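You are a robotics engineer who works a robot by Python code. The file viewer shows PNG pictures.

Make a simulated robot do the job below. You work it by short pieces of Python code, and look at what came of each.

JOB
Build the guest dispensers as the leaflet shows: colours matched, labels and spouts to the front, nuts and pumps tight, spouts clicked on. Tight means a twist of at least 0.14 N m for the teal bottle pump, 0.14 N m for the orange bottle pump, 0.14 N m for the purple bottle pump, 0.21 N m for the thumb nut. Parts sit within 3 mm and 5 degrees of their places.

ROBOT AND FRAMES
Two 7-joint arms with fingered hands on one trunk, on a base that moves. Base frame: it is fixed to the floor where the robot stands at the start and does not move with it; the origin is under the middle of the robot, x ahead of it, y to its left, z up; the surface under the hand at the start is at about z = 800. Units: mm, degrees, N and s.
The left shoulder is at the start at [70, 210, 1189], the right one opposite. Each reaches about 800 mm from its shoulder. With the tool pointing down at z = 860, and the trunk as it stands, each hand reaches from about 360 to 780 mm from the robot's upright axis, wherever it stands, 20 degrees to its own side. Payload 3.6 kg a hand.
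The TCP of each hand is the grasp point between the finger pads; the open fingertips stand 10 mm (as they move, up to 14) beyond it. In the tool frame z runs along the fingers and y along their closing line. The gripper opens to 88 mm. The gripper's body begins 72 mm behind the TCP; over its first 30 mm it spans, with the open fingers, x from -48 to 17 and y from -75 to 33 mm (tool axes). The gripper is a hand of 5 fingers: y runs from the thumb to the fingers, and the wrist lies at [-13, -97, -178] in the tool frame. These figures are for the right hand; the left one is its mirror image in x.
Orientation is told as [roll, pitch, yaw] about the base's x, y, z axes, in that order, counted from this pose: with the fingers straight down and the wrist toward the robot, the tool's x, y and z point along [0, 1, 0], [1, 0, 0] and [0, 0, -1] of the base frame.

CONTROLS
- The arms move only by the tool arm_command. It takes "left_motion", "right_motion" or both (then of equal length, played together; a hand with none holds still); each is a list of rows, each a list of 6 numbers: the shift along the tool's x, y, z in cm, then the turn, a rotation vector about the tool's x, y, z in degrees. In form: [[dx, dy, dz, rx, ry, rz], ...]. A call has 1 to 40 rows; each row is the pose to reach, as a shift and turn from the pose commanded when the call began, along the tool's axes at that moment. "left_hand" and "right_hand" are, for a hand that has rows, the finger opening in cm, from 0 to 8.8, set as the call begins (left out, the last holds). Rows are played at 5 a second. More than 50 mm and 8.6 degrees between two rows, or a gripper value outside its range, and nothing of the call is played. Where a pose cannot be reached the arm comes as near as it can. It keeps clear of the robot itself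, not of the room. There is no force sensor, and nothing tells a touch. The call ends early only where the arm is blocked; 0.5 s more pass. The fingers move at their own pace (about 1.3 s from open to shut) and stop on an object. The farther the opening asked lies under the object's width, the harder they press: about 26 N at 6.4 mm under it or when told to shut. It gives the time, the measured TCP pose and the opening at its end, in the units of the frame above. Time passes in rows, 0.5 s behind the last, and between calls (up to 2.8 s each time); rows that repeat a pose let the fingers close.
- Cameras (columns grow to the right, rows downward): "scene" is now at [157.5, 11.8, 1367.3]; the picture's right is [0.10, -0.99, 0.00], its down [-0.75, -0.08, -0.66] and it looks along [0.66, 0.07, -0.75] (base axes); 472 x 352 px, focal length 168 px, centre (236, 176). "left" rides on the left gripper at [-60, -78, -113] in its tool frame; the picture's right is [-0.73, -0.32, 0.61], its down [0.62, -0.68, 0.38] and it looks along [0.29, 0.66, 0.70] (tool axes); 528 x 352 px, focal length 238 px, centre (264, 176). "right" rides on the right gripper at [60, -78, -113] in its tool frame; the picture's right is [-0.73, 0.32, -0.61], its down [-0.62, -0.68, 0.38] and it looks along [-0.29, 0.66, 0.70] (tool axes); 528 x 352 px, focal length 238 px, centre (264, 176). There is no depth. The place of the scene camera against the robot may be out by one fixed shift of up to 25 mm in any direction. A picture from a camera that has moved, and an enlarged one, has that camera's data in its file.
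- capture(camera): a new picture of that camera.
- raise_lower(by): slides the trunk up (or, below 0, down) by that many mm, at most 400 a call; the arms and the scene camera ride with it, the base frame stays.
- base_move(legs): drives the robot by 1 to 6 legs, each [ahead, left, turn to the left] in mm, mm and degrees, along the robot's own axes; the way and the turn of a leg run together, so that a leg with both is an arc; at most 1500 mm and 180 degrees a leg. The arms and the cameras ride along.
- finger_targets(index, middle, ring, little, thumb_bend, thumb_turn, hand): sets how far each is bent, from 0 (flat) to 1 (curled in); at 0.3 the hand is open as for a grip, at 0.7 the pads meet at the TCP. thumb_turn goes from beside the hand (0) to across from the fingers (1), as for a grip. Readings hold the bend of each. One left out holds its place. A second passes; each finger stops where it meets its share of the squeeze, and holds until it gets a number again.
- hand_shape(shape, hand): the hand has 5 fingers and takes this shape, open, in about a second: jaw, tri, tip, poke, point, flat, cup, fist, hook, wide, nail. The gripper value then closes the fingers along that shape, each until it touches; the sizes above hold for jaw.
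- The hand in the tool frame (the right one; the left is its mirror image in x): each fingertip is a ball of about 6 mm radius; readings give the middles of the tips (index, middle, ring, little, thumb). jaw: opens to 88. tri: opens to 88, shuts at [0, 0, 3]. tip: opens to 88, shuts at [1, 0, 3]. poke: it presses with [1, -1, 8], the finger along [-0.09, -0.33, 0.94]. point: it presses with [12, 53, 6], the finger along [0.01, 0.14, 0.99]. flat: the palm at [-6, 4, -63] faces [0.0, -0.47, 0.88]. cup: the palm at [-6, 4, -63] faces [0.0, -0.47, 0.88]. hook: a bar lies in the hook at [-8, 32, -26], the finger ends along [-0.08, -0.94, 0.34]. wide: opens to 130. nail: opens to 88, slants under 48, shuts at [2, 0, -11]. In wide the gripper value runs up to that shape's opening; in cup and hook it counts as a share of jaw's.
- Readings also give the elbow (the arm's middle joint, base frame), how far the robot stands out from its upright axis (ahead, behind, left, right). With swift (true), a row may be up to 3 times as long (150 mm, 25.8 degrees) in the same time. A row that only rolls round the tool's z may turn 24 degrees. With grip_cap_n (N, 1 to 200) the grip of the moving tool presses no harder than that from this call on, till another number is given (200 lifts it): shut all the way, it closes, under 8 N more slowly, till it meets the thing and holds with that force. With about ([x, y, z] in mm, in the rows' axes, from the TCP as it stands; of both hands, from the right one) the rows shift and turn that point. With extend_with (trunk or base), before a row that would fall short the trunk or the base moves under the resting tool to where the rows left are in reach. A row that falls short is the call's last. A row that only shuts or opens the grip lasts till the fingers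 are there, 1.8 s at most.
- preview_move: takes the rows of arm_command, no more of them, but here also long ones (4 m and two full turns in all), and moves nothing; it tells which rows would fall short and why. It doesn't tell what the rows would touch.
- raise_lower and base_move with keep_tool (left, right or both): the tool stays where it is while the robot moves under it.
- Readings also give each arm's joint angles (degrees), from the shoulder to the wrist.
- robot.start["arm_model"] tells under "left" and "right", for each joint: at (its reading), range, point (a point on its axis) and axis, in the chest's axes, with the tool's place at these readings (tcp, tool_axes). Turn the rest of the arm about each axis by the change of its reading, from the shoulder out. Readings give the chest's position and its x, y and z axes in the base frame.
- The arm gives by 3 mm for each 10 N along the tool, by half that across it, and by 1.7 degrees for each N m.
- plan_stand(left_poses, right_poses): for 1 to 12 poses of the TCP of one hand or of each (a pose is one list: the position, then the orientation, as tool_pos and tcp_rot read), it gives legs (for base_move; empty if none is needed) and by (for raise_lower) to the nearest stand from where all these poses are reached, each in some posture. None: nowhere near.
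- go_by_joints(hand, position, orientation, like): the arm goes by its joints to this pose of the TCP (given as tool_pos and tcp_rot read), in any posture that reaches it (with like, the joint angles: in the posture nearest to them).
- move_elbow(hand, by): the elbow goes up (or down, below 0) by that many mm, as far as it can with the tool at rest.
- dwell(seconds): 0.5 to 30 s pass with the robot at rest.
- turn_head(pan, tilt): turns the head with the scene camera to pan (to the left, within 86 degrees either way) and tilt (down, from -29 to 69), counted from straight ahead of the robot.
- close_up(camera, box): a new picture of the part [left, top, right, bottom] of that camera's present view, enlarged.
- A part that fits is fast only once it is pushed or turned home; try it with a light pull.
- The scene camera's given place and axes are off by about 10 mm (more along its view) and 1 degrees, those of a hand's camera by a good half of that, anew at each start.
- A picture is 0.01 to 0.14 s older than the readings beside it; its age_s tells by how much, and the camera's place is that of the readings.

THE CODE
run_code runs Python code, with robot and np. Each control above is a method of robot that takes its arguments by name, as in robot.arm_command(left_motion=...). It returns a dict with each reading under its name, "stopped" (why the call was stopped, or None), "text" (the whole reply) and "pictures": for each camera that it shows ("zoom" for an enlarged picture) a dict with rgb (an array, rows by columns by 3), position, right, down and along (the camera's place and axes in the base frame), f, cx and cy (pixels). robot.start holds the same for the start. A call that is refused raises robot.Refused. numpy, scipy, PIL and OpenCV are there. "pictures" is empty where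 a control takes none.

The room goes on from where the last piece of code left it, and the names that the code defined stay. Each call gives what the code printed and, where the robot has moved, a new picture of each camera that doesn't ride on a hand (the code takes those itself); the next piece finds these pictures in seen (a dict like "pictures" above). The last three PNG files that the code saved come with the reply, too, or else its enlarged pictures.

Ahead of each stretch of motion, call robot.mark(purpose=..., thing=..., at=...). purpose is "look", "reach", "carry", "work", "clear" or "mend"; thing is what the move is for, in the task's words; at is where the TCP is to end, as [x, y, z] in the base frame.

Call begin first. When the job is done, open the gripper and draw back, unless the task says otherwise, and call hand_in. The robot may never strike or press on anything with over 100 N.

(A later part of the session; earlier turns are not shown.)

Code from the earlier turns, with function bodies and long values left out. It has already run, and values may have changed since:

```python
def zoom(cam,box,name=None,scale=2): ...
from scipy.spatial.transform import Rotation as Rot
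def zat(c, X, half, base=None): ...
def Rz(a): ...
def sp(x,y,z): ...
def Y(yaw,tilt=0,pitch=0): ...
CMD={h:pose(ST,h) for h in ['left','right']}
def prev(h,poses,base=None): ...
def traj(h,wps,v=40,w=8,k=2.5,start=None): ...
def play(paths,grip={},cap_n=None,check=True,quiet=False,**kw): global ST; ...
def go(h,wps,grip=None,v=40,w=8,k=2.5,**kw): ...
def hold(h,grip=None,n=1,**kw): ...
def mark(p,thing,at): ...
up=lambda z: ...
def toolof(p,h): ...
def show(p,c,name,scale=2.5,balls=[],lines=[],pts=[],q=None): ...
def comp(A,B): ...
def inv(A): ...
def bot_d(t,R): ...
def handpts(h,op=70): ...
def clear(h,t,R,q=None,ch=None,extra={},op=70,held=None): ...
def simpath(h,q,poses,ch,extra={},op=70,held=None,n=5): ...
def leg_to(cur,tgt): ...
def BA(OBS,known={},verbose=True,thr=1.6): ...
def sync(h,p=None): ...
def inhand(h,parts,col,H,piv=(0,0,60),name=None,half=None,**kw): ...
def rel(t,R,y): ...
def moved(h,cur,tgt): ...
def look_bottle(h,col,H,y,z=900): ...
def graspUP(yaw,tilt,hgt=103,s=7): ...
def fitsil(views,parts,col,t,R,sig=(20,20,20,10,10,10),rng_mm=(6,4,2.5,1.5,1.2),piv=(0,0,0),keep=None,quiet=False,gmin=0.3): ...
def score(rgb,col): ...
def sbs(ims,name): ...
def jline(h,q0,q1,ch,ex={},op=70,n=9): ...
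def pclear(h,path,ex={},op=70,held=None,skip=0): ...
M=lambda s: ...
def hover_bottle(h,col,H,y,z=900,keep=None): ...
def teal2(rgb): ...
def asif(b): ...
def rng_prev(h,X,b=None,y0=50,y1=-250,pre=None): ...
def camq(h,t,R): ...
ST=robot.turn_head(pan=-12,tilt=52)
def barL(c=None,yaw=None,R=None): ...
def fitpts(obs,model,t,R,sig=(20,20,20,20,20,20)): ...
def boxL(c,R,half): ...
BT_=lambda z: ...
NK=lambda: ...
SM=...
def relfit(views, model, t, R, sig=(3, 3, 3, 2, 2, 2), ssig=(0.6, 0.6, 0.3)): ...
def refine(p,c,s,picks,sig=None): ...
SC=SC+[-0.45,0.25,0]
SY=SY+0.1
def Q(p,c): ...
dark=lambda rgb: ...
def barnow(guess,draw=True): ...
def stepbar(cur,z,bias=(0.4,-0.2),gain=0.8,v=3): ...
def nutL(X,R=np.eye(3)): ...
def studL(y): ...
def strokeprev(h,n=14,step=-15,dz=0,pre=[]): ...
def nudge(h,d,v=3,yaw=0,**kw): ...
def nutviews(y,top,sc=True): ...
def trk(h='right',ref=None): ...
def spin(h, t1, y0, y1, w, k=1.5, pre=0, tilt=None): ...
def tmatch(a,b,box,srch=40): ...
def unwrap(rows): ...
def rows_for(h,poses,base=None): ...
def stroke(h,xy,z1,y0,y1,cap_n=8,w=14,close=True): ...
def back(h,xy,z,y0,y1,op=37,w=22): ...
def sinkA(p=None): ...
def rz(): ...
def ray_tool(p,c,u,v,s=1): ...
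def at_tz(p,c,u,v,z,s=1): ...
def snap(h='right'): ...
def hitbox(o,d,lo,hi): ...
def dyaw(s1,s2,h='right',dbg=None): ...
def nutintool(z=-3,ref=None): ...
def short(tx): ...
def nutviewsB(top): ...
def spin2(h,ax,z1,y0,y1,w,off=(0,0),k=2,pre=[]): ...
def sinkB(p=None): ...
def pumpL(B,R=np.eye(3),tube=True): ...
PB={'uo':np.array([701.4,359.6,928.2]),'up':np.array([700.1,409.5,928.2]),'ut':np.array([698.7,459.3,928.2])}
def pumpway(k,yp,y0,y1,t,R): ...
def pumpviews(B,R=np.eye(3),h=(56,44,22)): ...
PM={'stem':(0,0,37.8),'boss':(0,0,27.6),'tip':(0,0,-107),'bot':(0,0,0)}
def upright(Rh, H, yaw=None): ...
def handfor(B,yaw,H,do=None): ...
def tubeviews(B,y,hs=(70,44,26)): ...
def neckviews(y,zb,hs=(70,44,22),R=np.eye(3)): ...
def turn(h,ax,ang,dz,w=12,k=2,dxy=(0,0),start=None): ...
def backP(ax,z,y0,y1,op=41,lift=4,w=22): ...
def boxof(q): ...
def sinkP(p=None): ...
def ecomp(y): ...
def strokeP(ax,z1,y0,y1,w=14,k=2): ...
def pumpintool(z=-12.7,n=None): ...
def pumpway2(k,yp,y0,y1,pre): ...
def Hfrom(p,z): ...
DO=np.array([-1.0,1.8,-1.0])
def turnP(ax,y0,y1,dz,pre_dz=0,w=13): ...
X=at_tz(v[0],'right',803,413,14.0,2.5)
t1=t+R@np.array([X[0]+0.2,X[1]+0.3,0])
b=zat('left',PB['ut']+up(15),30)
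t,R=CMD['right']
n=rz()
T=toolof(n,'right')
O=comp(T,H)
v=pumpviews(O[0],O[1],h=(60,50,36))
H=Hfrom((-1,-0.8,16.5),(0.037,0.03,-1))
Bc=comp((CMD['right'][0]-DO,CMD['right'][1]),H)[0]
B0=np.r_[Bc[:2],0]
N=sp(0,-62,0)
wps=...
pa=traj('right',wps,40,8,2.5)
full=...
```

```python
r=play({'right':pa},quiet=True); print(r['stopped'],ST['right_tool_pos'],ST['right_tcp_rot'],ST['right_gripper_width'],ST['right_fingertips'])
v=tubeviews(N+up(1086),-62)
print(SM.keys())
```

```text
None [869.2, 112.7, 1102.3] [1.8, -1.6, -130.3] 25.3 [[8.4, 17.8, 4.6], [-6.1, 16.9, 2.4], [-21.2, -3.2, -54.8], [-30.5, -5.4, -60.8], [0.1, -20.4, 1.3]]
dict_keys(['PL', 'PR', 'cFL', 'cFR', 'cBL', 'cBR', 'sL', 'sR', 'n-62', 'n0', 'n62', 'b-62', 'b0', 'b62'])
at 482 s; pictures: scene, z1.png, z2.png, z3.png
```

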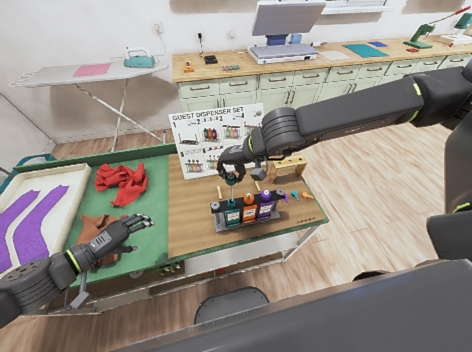

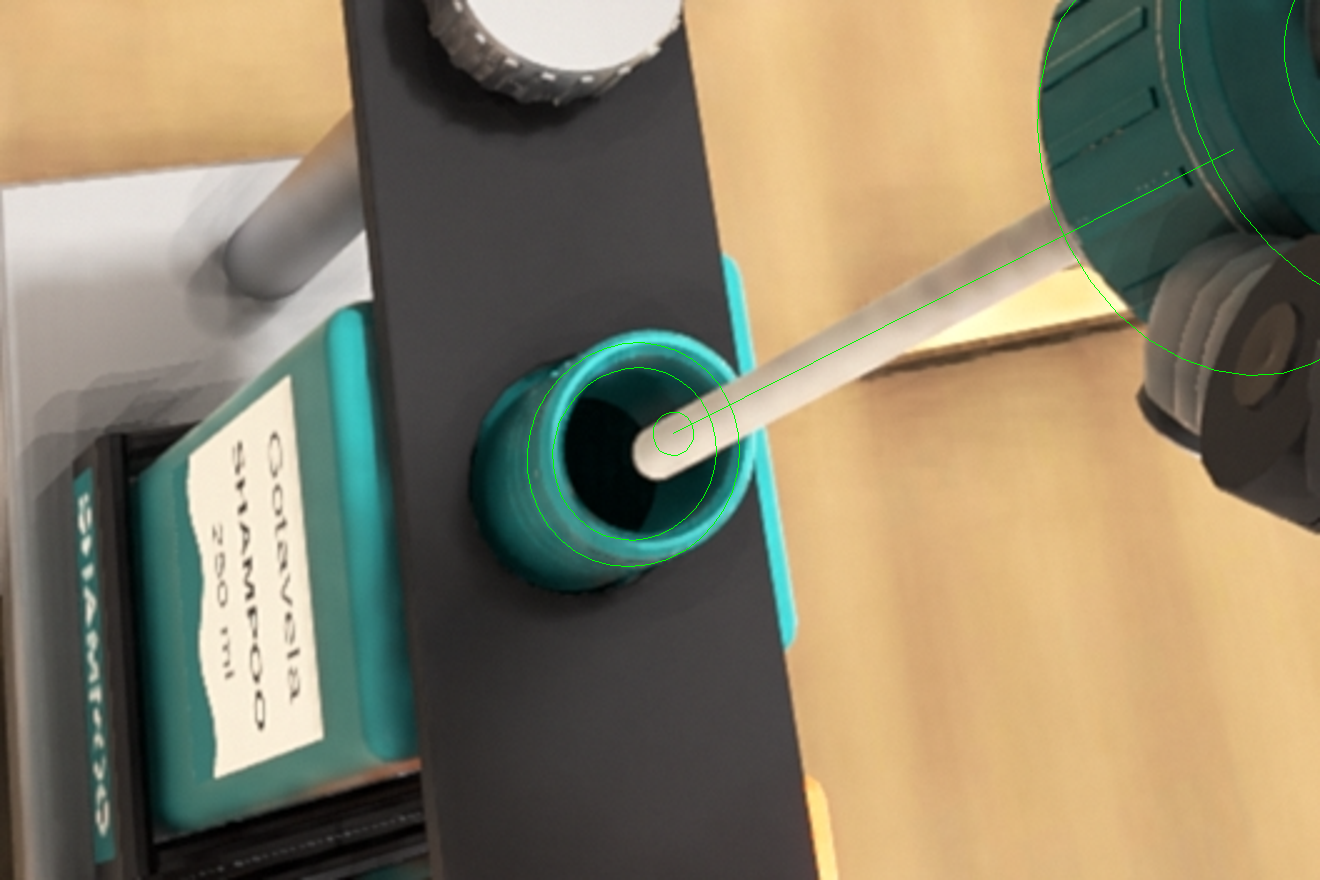

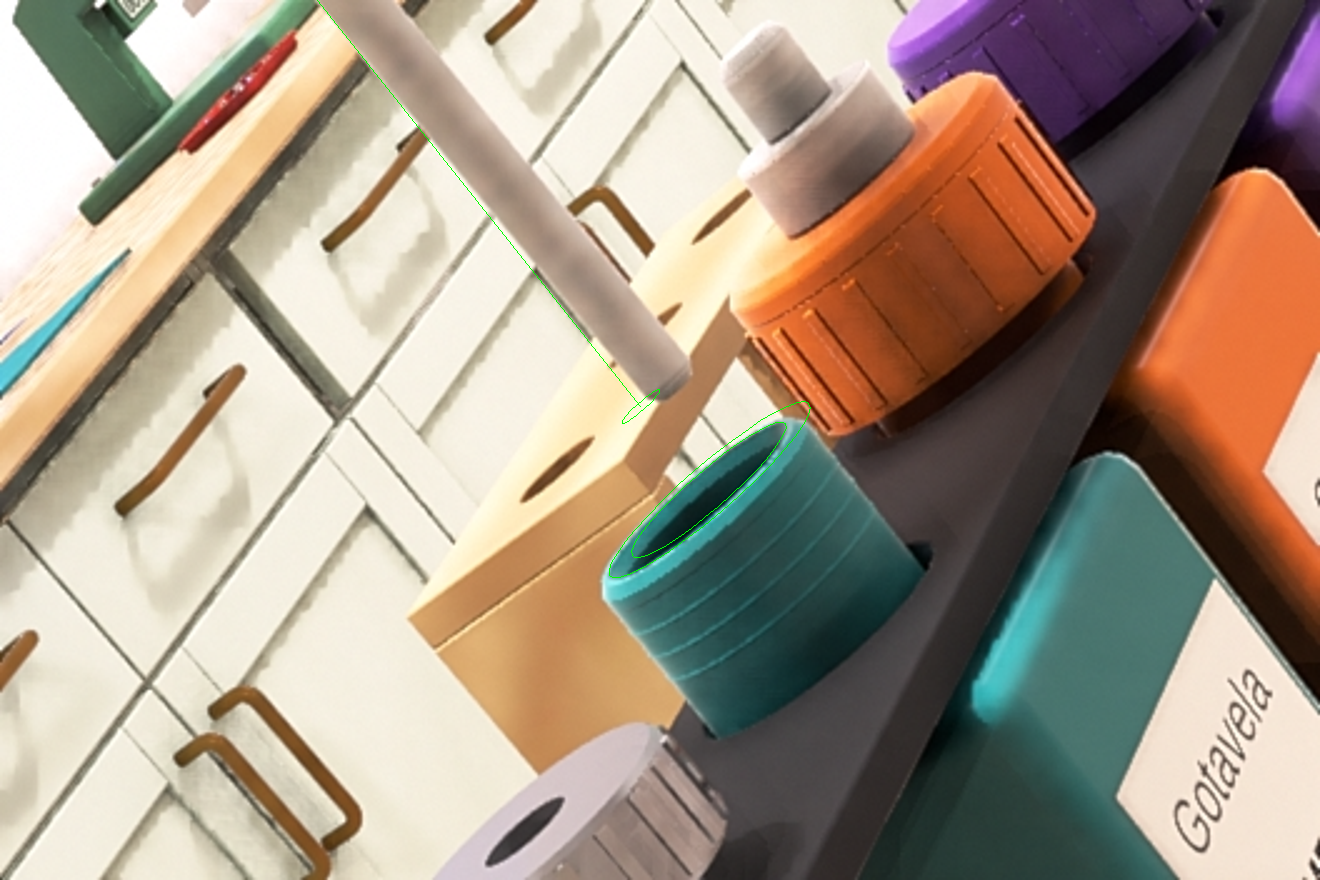

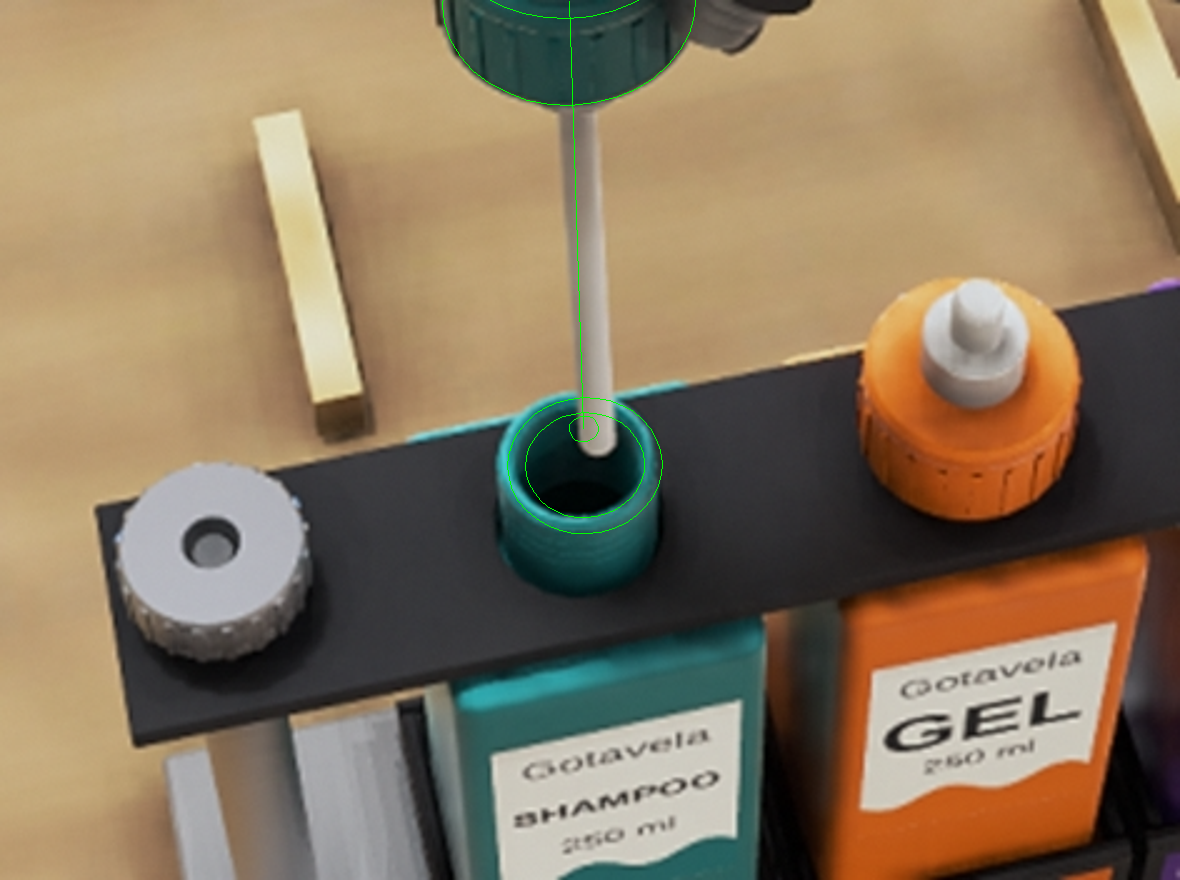

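```python
n=rz(); show(n,'right','z1.png')
b=zat('left',N+up(1090),44); show(b,'left','z2.png',lines=pumpL(N+up(1086)))
c=zat('scene',N+up(1090),22); show(c,'scene','z3.png',lines=pumpL(N+up(1086)))
```

```text
at 482 s; pictures: z1.png, z2.png, z3.png
```

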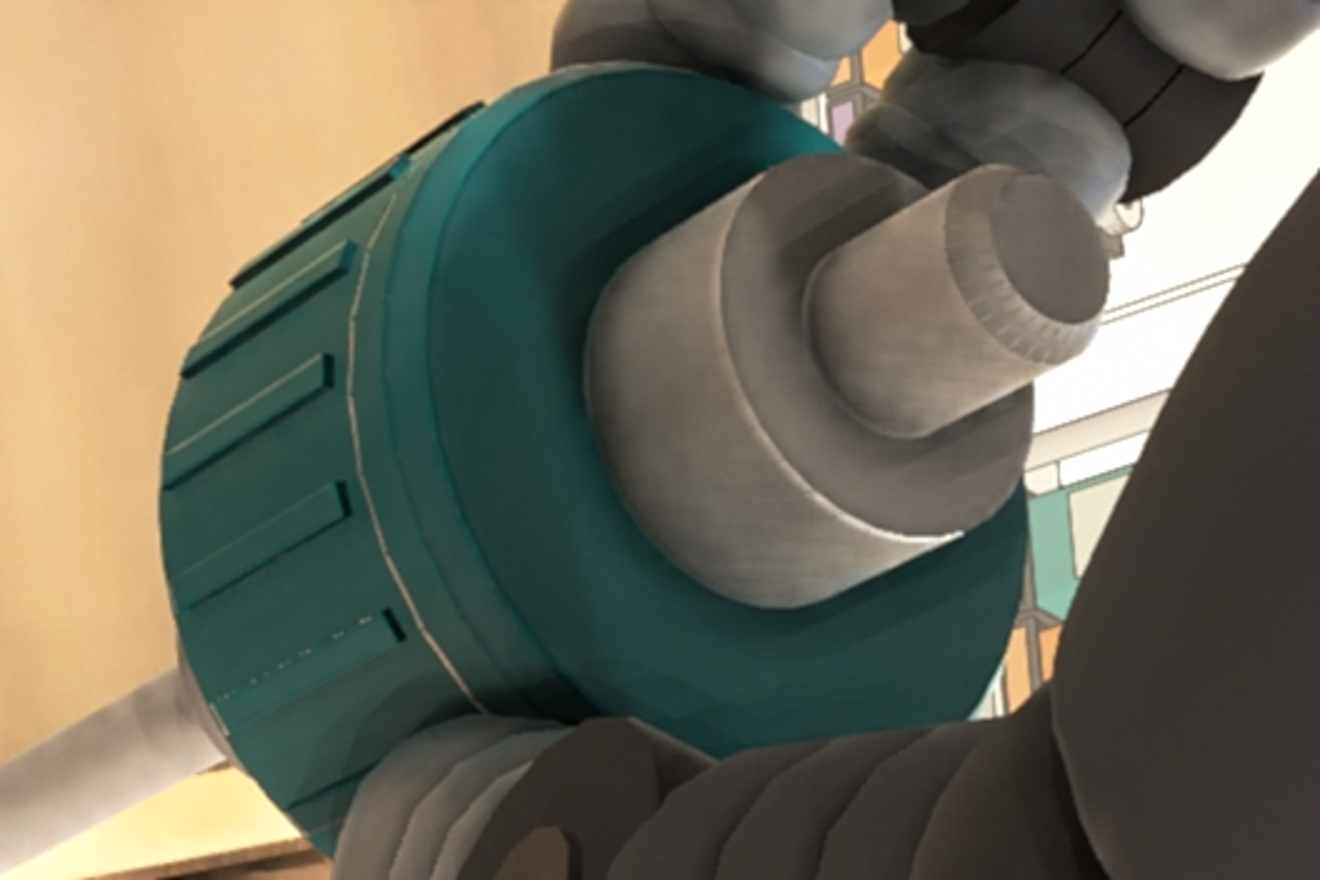

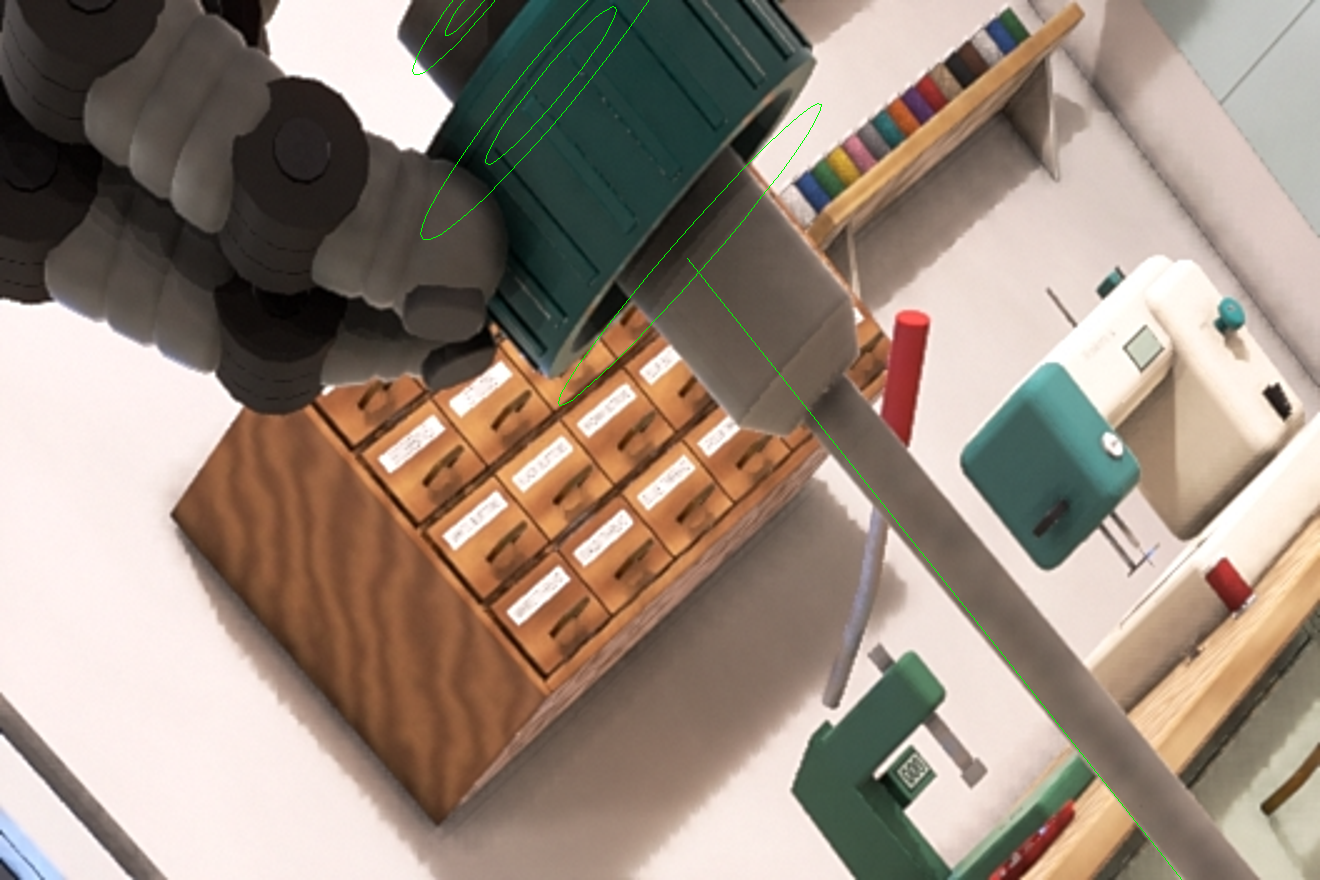

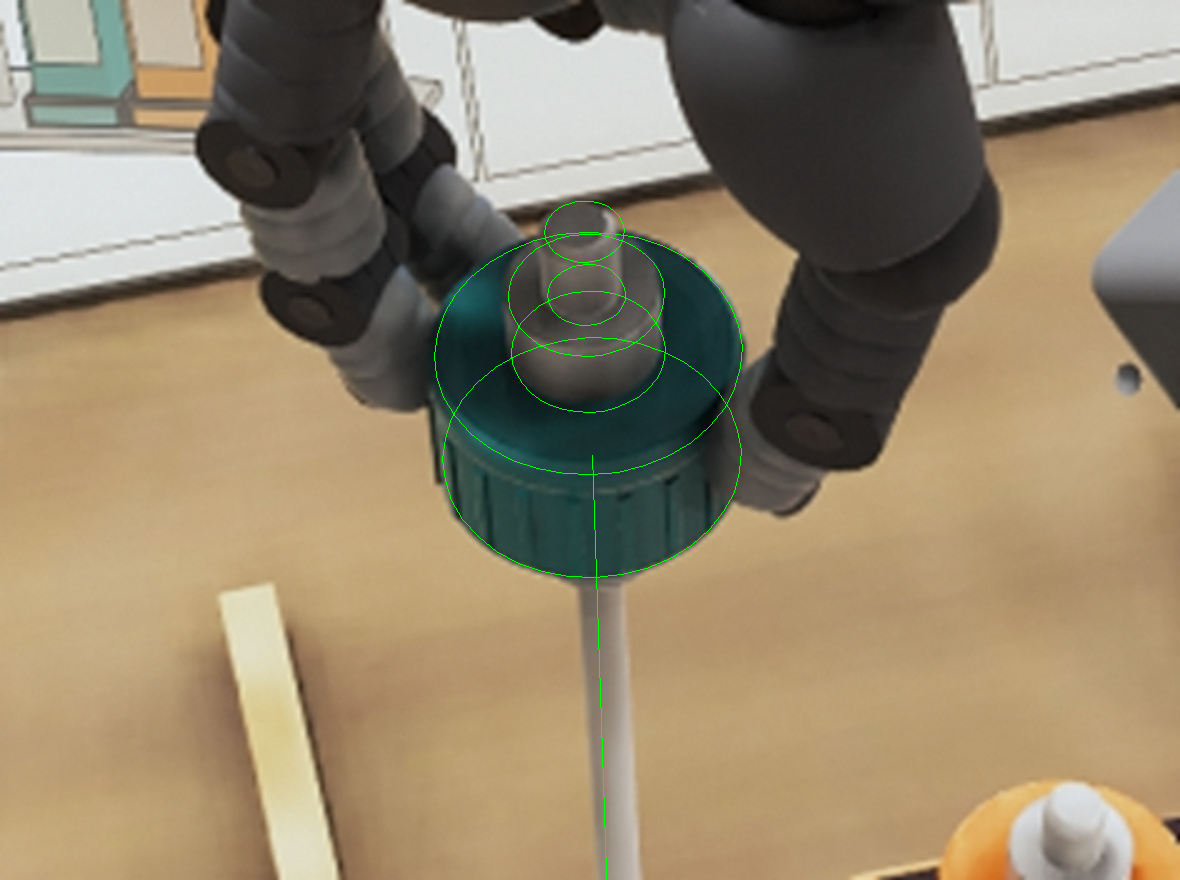

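```python
views=[(v[0],'right',2.5,{'tip':(658,455)},{'n-62':(648,443)},1),(n,'right',2.5,{'stem':(1049,249),'boss':(876,346)},{},1),
(v[2],'scene',2.5,{'tip':(599,441)},{'n-62':(577,458)},1),(c,'scene',2.5,{'stem':(580,222),'boss':(583,286)},{},1),
(v[1],'left',2.5,{'tip':(673,385)},{'n-62':(703,500)},1),(b,'left',2.5,{'bot':(680,214)},{},0.5)]
Rl=relfit(views,PM,N+up(1086),np.eye(3))
print('tip in stand',Rl[0]-Rl[1][:,2]*107)
O=comp((SC,Rz(SY)),Rl); T=toolof(n,'right'); Hn=comp(inv(T),O); print(Hn[0].round(2),Hn[1][:,2].round(3).tolist(), SC)
with np.printoptions(precision=3): print(Hn[1][:,2], H[1][:,2], T[0], CMD['right'][0])
```

```text
max res 1.6 stand shift [-0.51, -0.33, -0.14] | obj in stand [0.63, -61.66, 1085.98] [1.22, -1.5, -1.53] sd [0.48, 0.36, 0.24, 0.23, 0.3, 2.0]
tip in stand [  3.5 -59.5 979. ]
[-1.2 -1.9 17.7] [0.023, 0.063, -0.998] [866.  174.7   0. ]
[ 0.023  0.063 -0.998] [ 0.037  0.03  -0.999] [ 868.018  111.65  1103.747] [ 866.848  114.08  1101.542]
at 482 s; pictures: none, as the robot has not moved
```

```python
zc=O[1][:,2]; ax=np.cross(zc,[0,0,1]); Rc=Rot.from_rotvec(ax).as_matrix()
t,R=CMD['right']
def hz(z): return (N+up(z)+Rc@(t-O[0]),Rc@R)
wps=[hz(1074)+(6,),hz(1010)+(22,),hz(995)+(10,),hz(976)+(6,)]
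print([w[0].round(1) for w in wps], Rot.from_matrix(R.T@Rc@R).as_rotvec(degrees=True))
mark('carry','teal bottle pump',hz(959.6)[0])
go('right',wps,k=2,quiet=True); print(ST['right_tool_pos'],ST['right_tcp_rot'],ST['right_gripper_width'],ST['right_fingertips'])
v=neckviews(-62,976)
```

```text
[array([ 866.6,  114.1, 1089.6]), array([ 866.6,  114.1, 1025.6]), array([ 866.6,  114.1, 1010.6]), array([866.6, 114.1, 991.6])] [-1.9 -0.4 -0.1]
[867.3, 112.4, 992.9] [1.5, -3.3, -129.9] 25.3 [[8.4, 17.8, 4.6], [-6.1, 16.9, 2.4], [-21.2, -3.2, -54.8], [-30.5, -5.4, -60.8], [0.1, -20.4, 1.3]]
at 485 s; pictures: scene, z1.png, z2.png, z3.png
```

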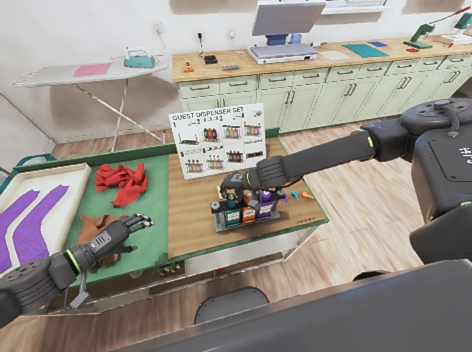

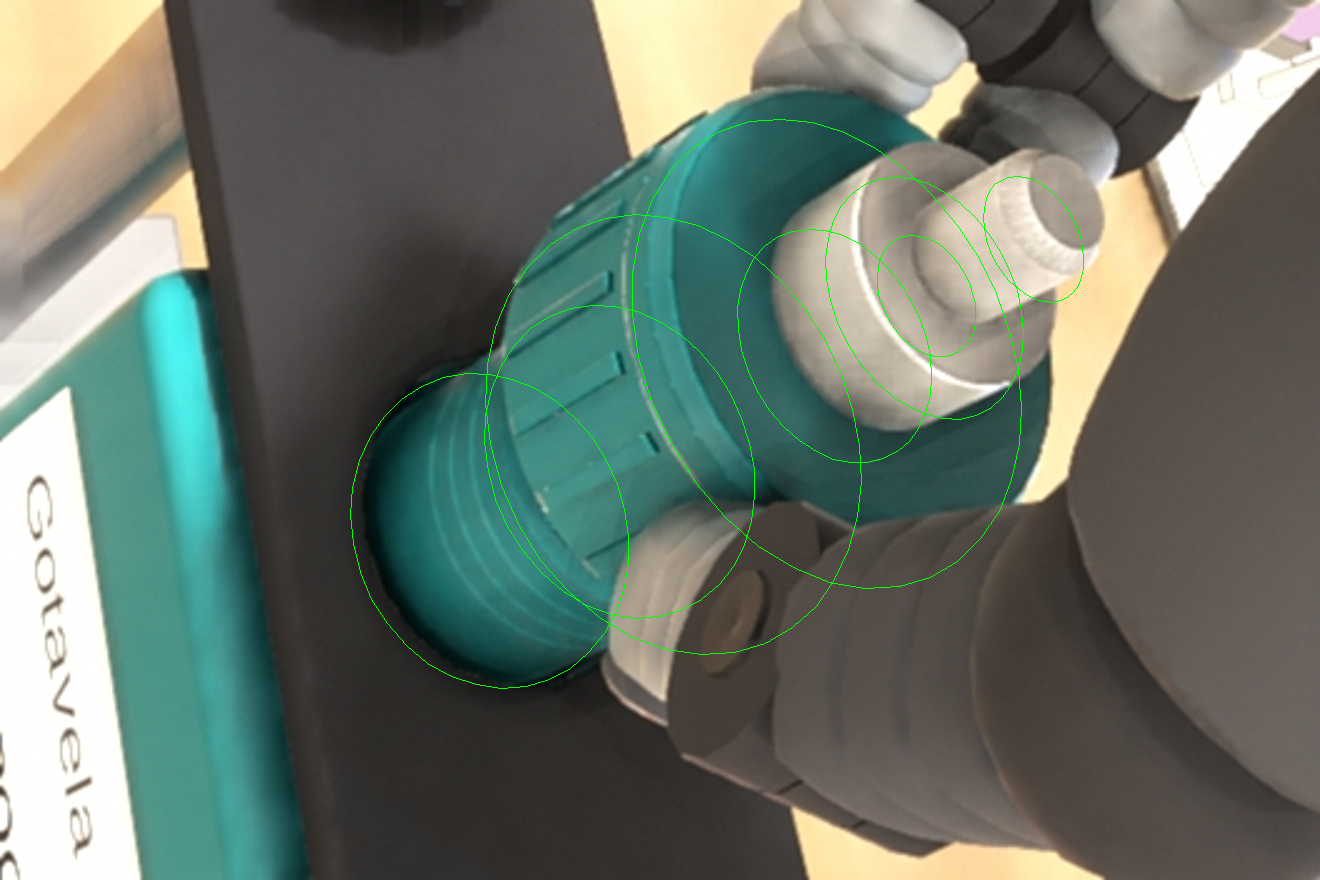

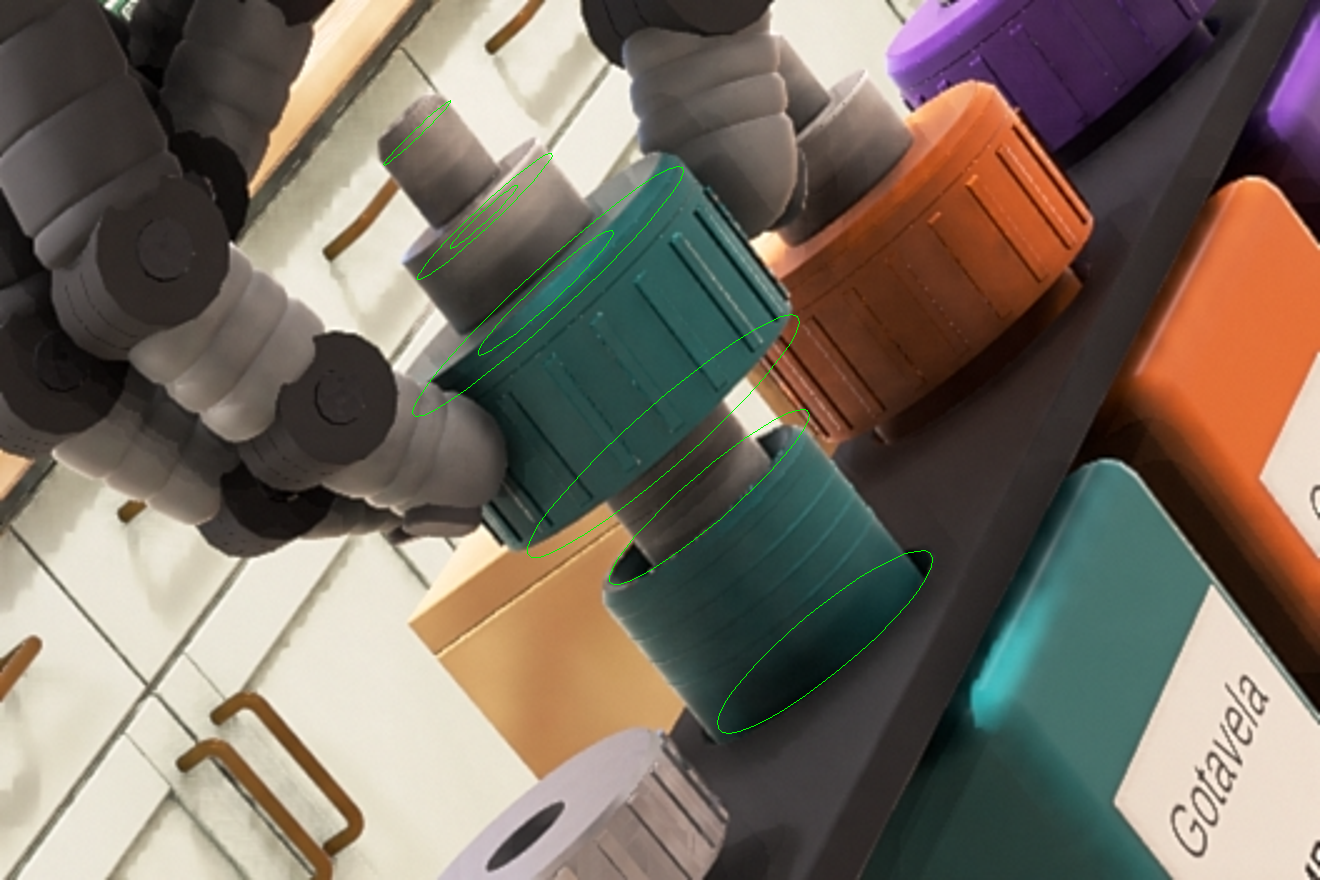

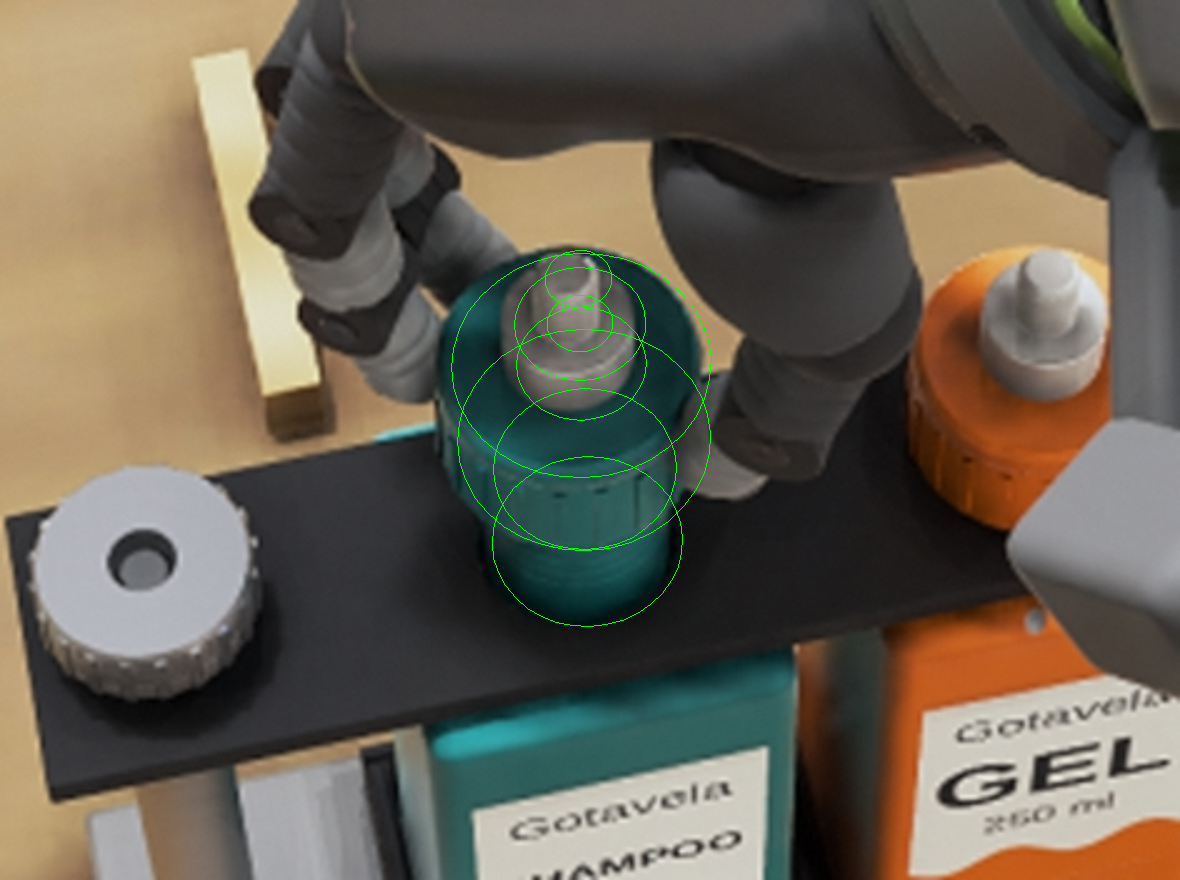

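```python
views=[(v[0],'right',2.5,{'stem':(1064,203),'boss':(955,264)},{'b-62':(503,527)},1),
(v[2],'scene',2.5,{'stem':(565,272),'boss':(568,318)},{'b-62':(577,540)},1),
(v[1],'left',2.5,{'stem':(405,120),'boss':(472,204),'bot':(652,428)},{'n-62':(702,508),'b-62':(820,648)},1)]
Rl=relfit(views,PM,N+up(976),np.eye(3),sig=(3,3,3,0.7,0.7,2))
```

```text
max res 2.2 stand shift [-0.19, -0.24, -0.05] | obj in stand [1.04, -62.78, 978.35] [0.09, -0.32, -1.6] sd [0.47, 0.45, 0.17, 0.45, 0.37, 2.0]
at 485 s; pictures: none, as the robot has not moved
```

```python
t,R=CMD['right']; t1=t+np.array([-1.0,0.5,0])
go('right',[(t1-up(5),R,3),(t1-up(14),R,4),(t1-up(17.8),R,2)],k=1.5,quiet=True); print(CMD['right'][0],ST['right_tool_pos'],ST['right_tcp_rot'],ST['right_gripper_width'],ST['right_fingertips'])
v=neckviews(-62,959.6); n=rz(); show(n,'right','z1.png')
```

```text
[865.6 114.6 973.8] [866.9, 112.2, 975.0] [1.5, -3.2, -130.0] 25.3 [[8.4, 17.8, 4.6], [-6.1, 16.9, 2.4], [-21.2, -3.2, -54.8], [-30.5, -5.4, -60.8], [0.1, -20.4, 1.3]]
at 487 s; pictures: scene, z2.png, z3.png, z1.png
```

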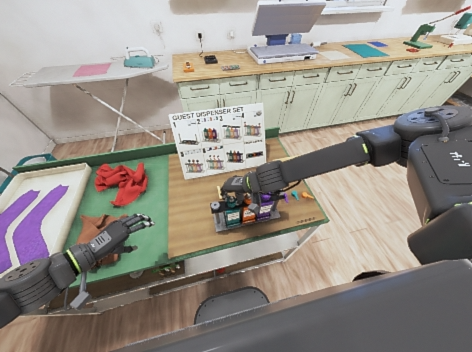

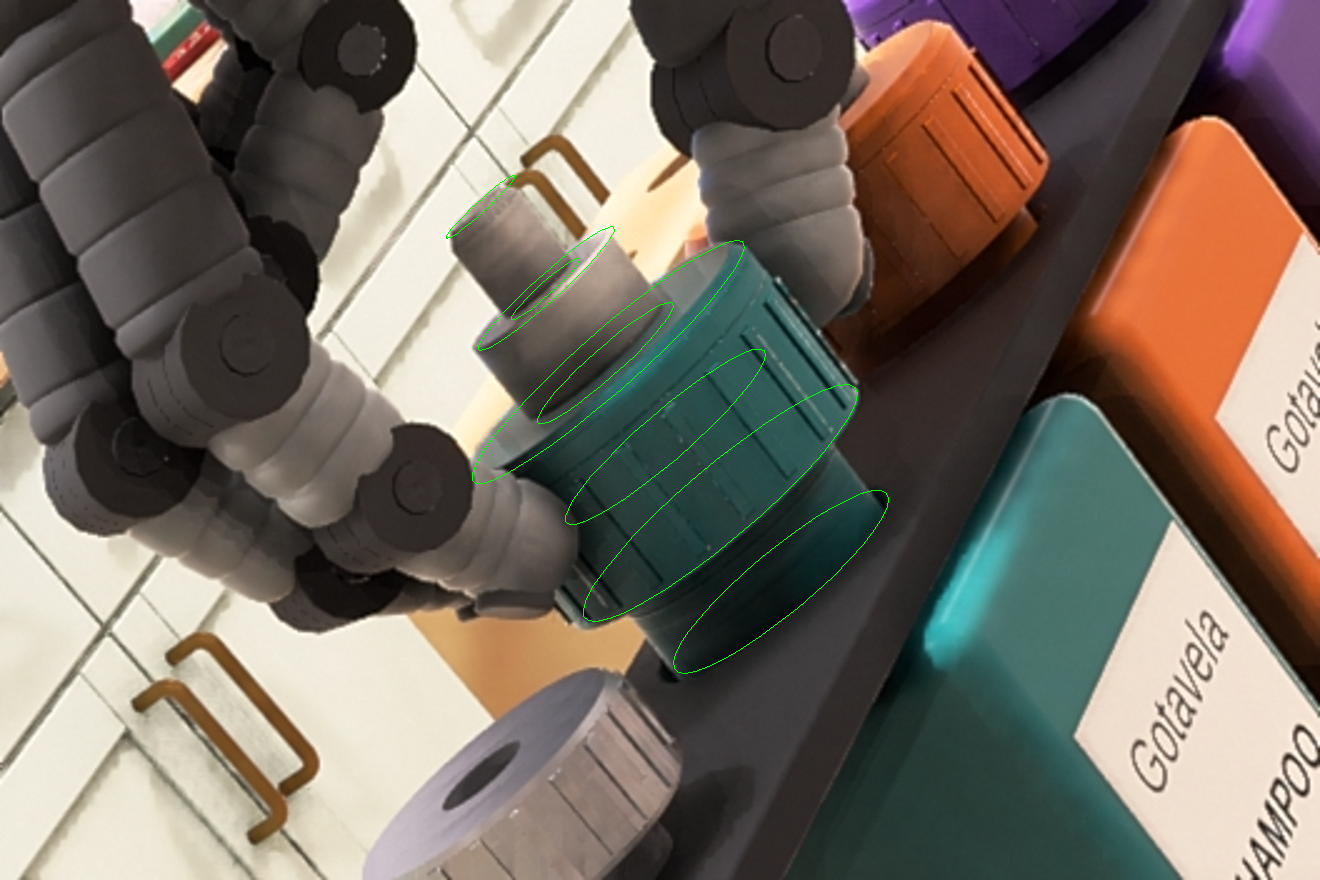

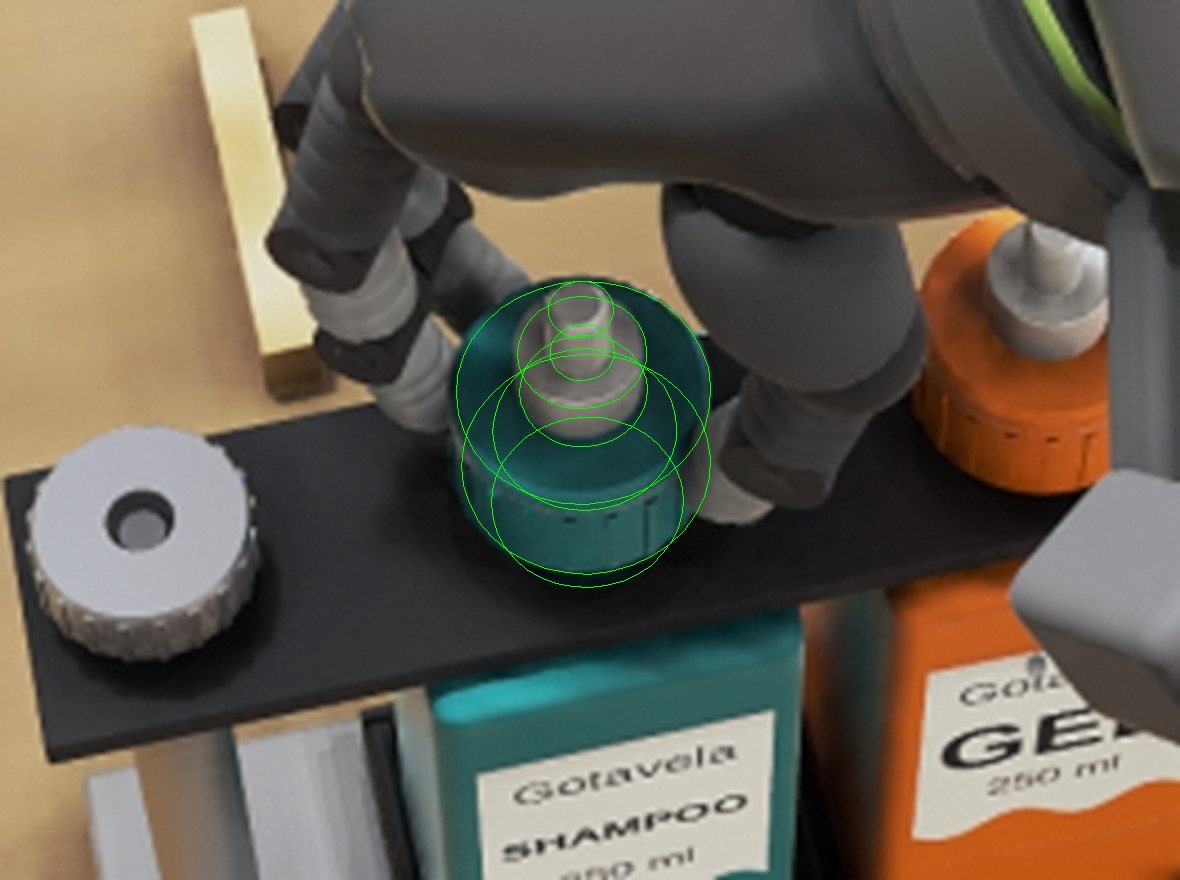

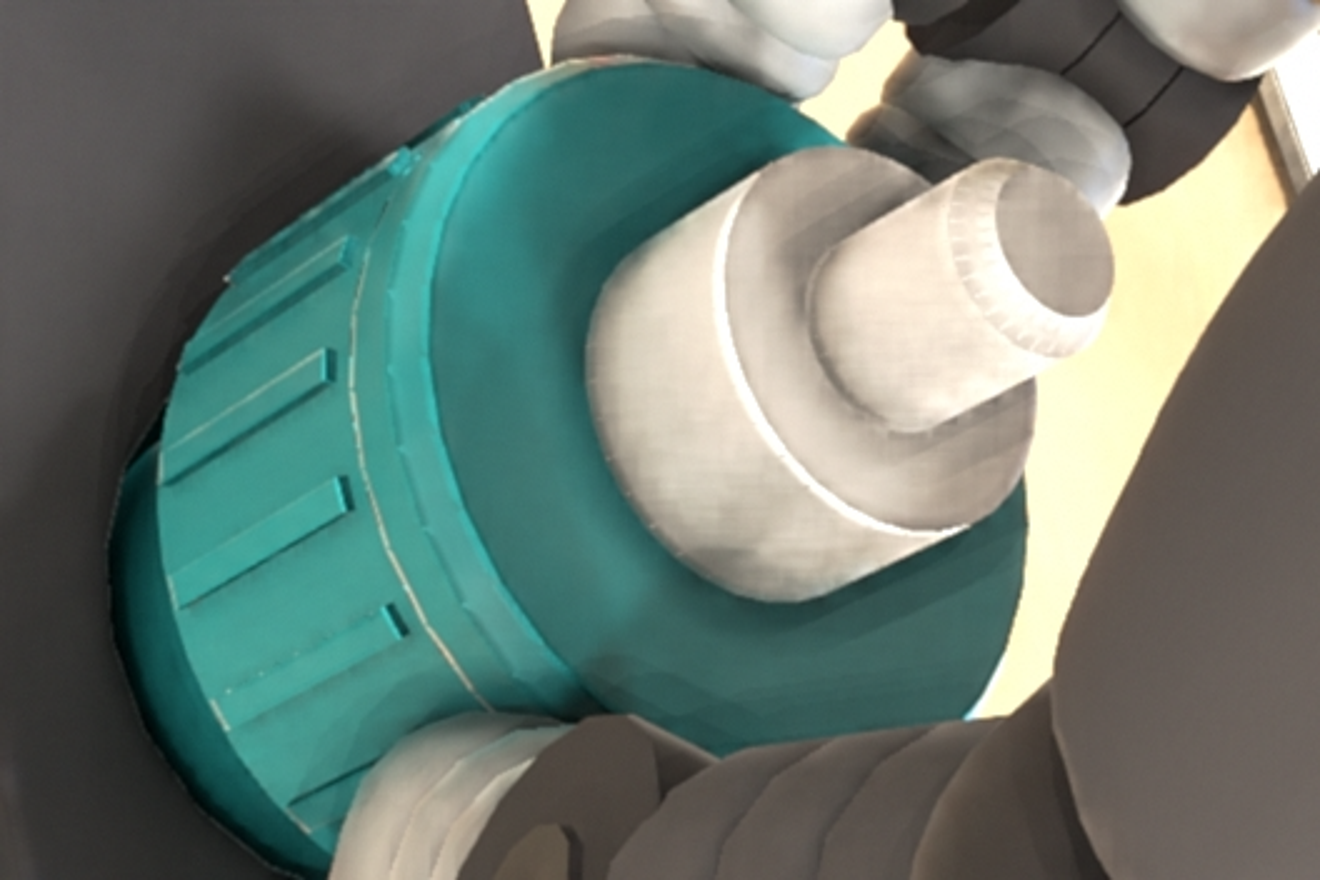

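```python
SK=dict(ref=v[1],box=boxof(v[1]),tp=(450,180,660,400),tr=(930,380,1150,680),ppm=11.2)
AXP=(865.7,114.3); print(SK['box'])
mark('work','teal bottle pump',[866.9,112.4,972])
turnP(AXP,230,-68,-2.3,pre_dz=-0.9)
n1=rz(); p=zoom('left',SK['box']); print(CMD['right'][0],ST['right_tool_pos'],ST['right_tcp_rot'])
show(n1,'right','z1.png'); show(p,'left','z2.png')
```

```text
[294, 56, 382, 115]
tips [8.0, 19.1, 2.7] [-7.4, 16.8, 4.4] [0.1, -20.4, 1.3] 25.4
[865.6 115.1 970.6] [865.7, 112.2, 972.0] [2.0, -3.1, -68.0]
at 492 s; pictures: scene, z1.png, z2.png
```

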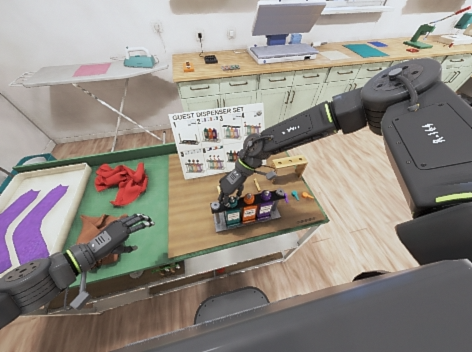

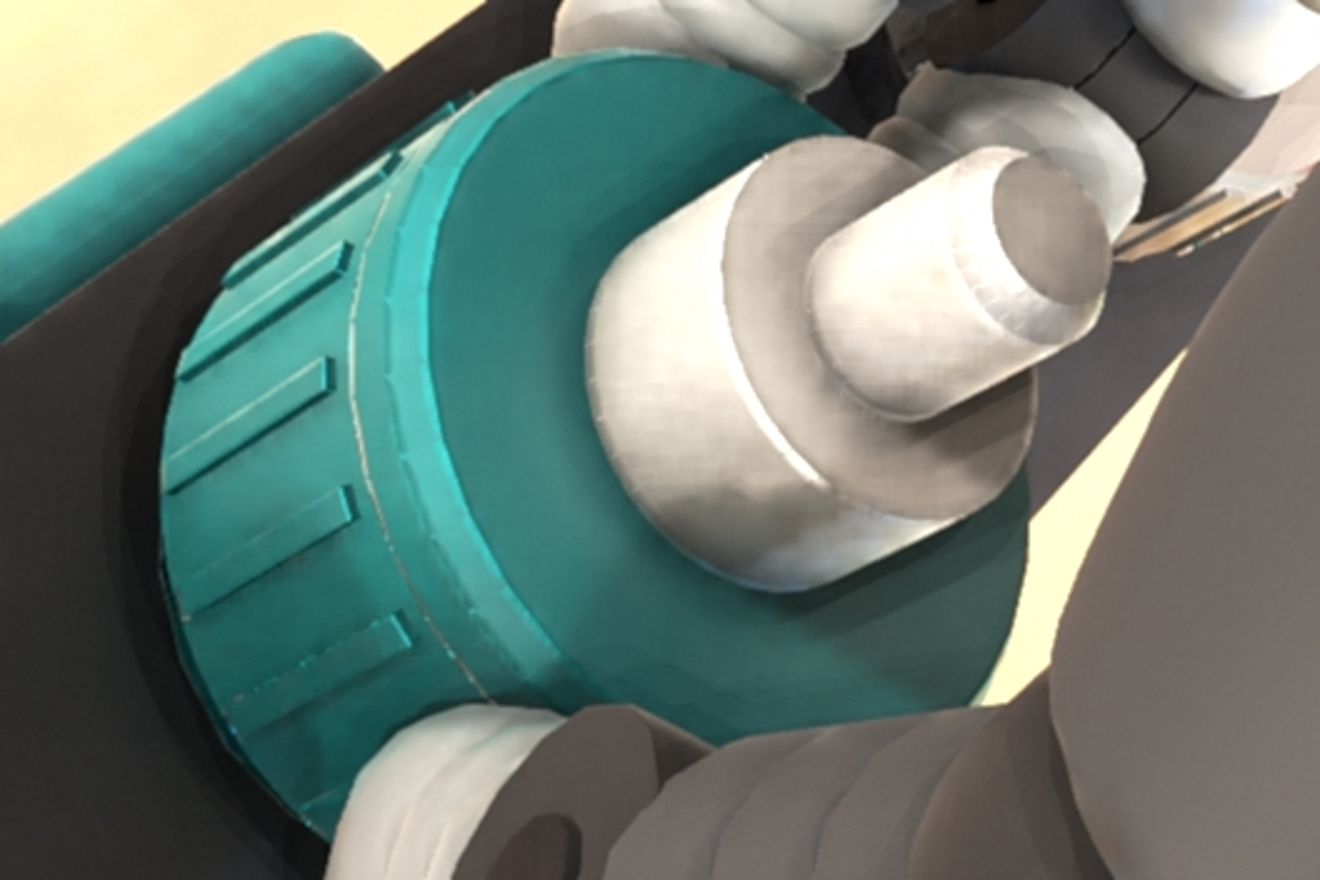

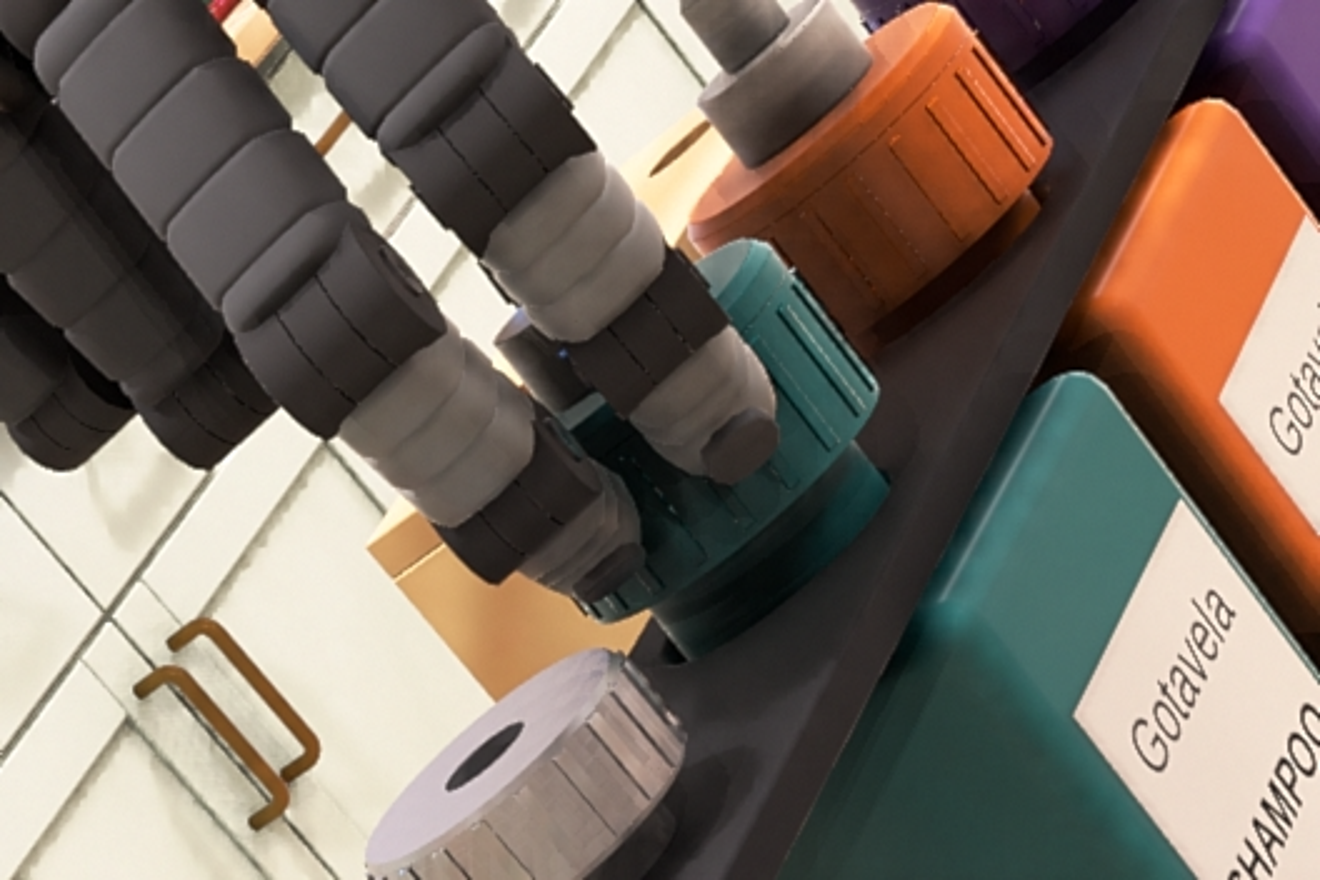

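```python
AXP=(865.5,114.2)
backP(AXP,970.4,-68,230)
k,p=sinkP(); n2=rz(); print(ST['right_tool_pos'])
show(n2,'right','z1.png'); show(p,'left','z2.png')
```

```text
sunk 2.30 mm, side -0.48 ref [-0.2 -9. ] scores 0.86 0.99
[865.1, 113.2, 972.1]
at 497 s; pictures: scene, z1.png, z2.png
```

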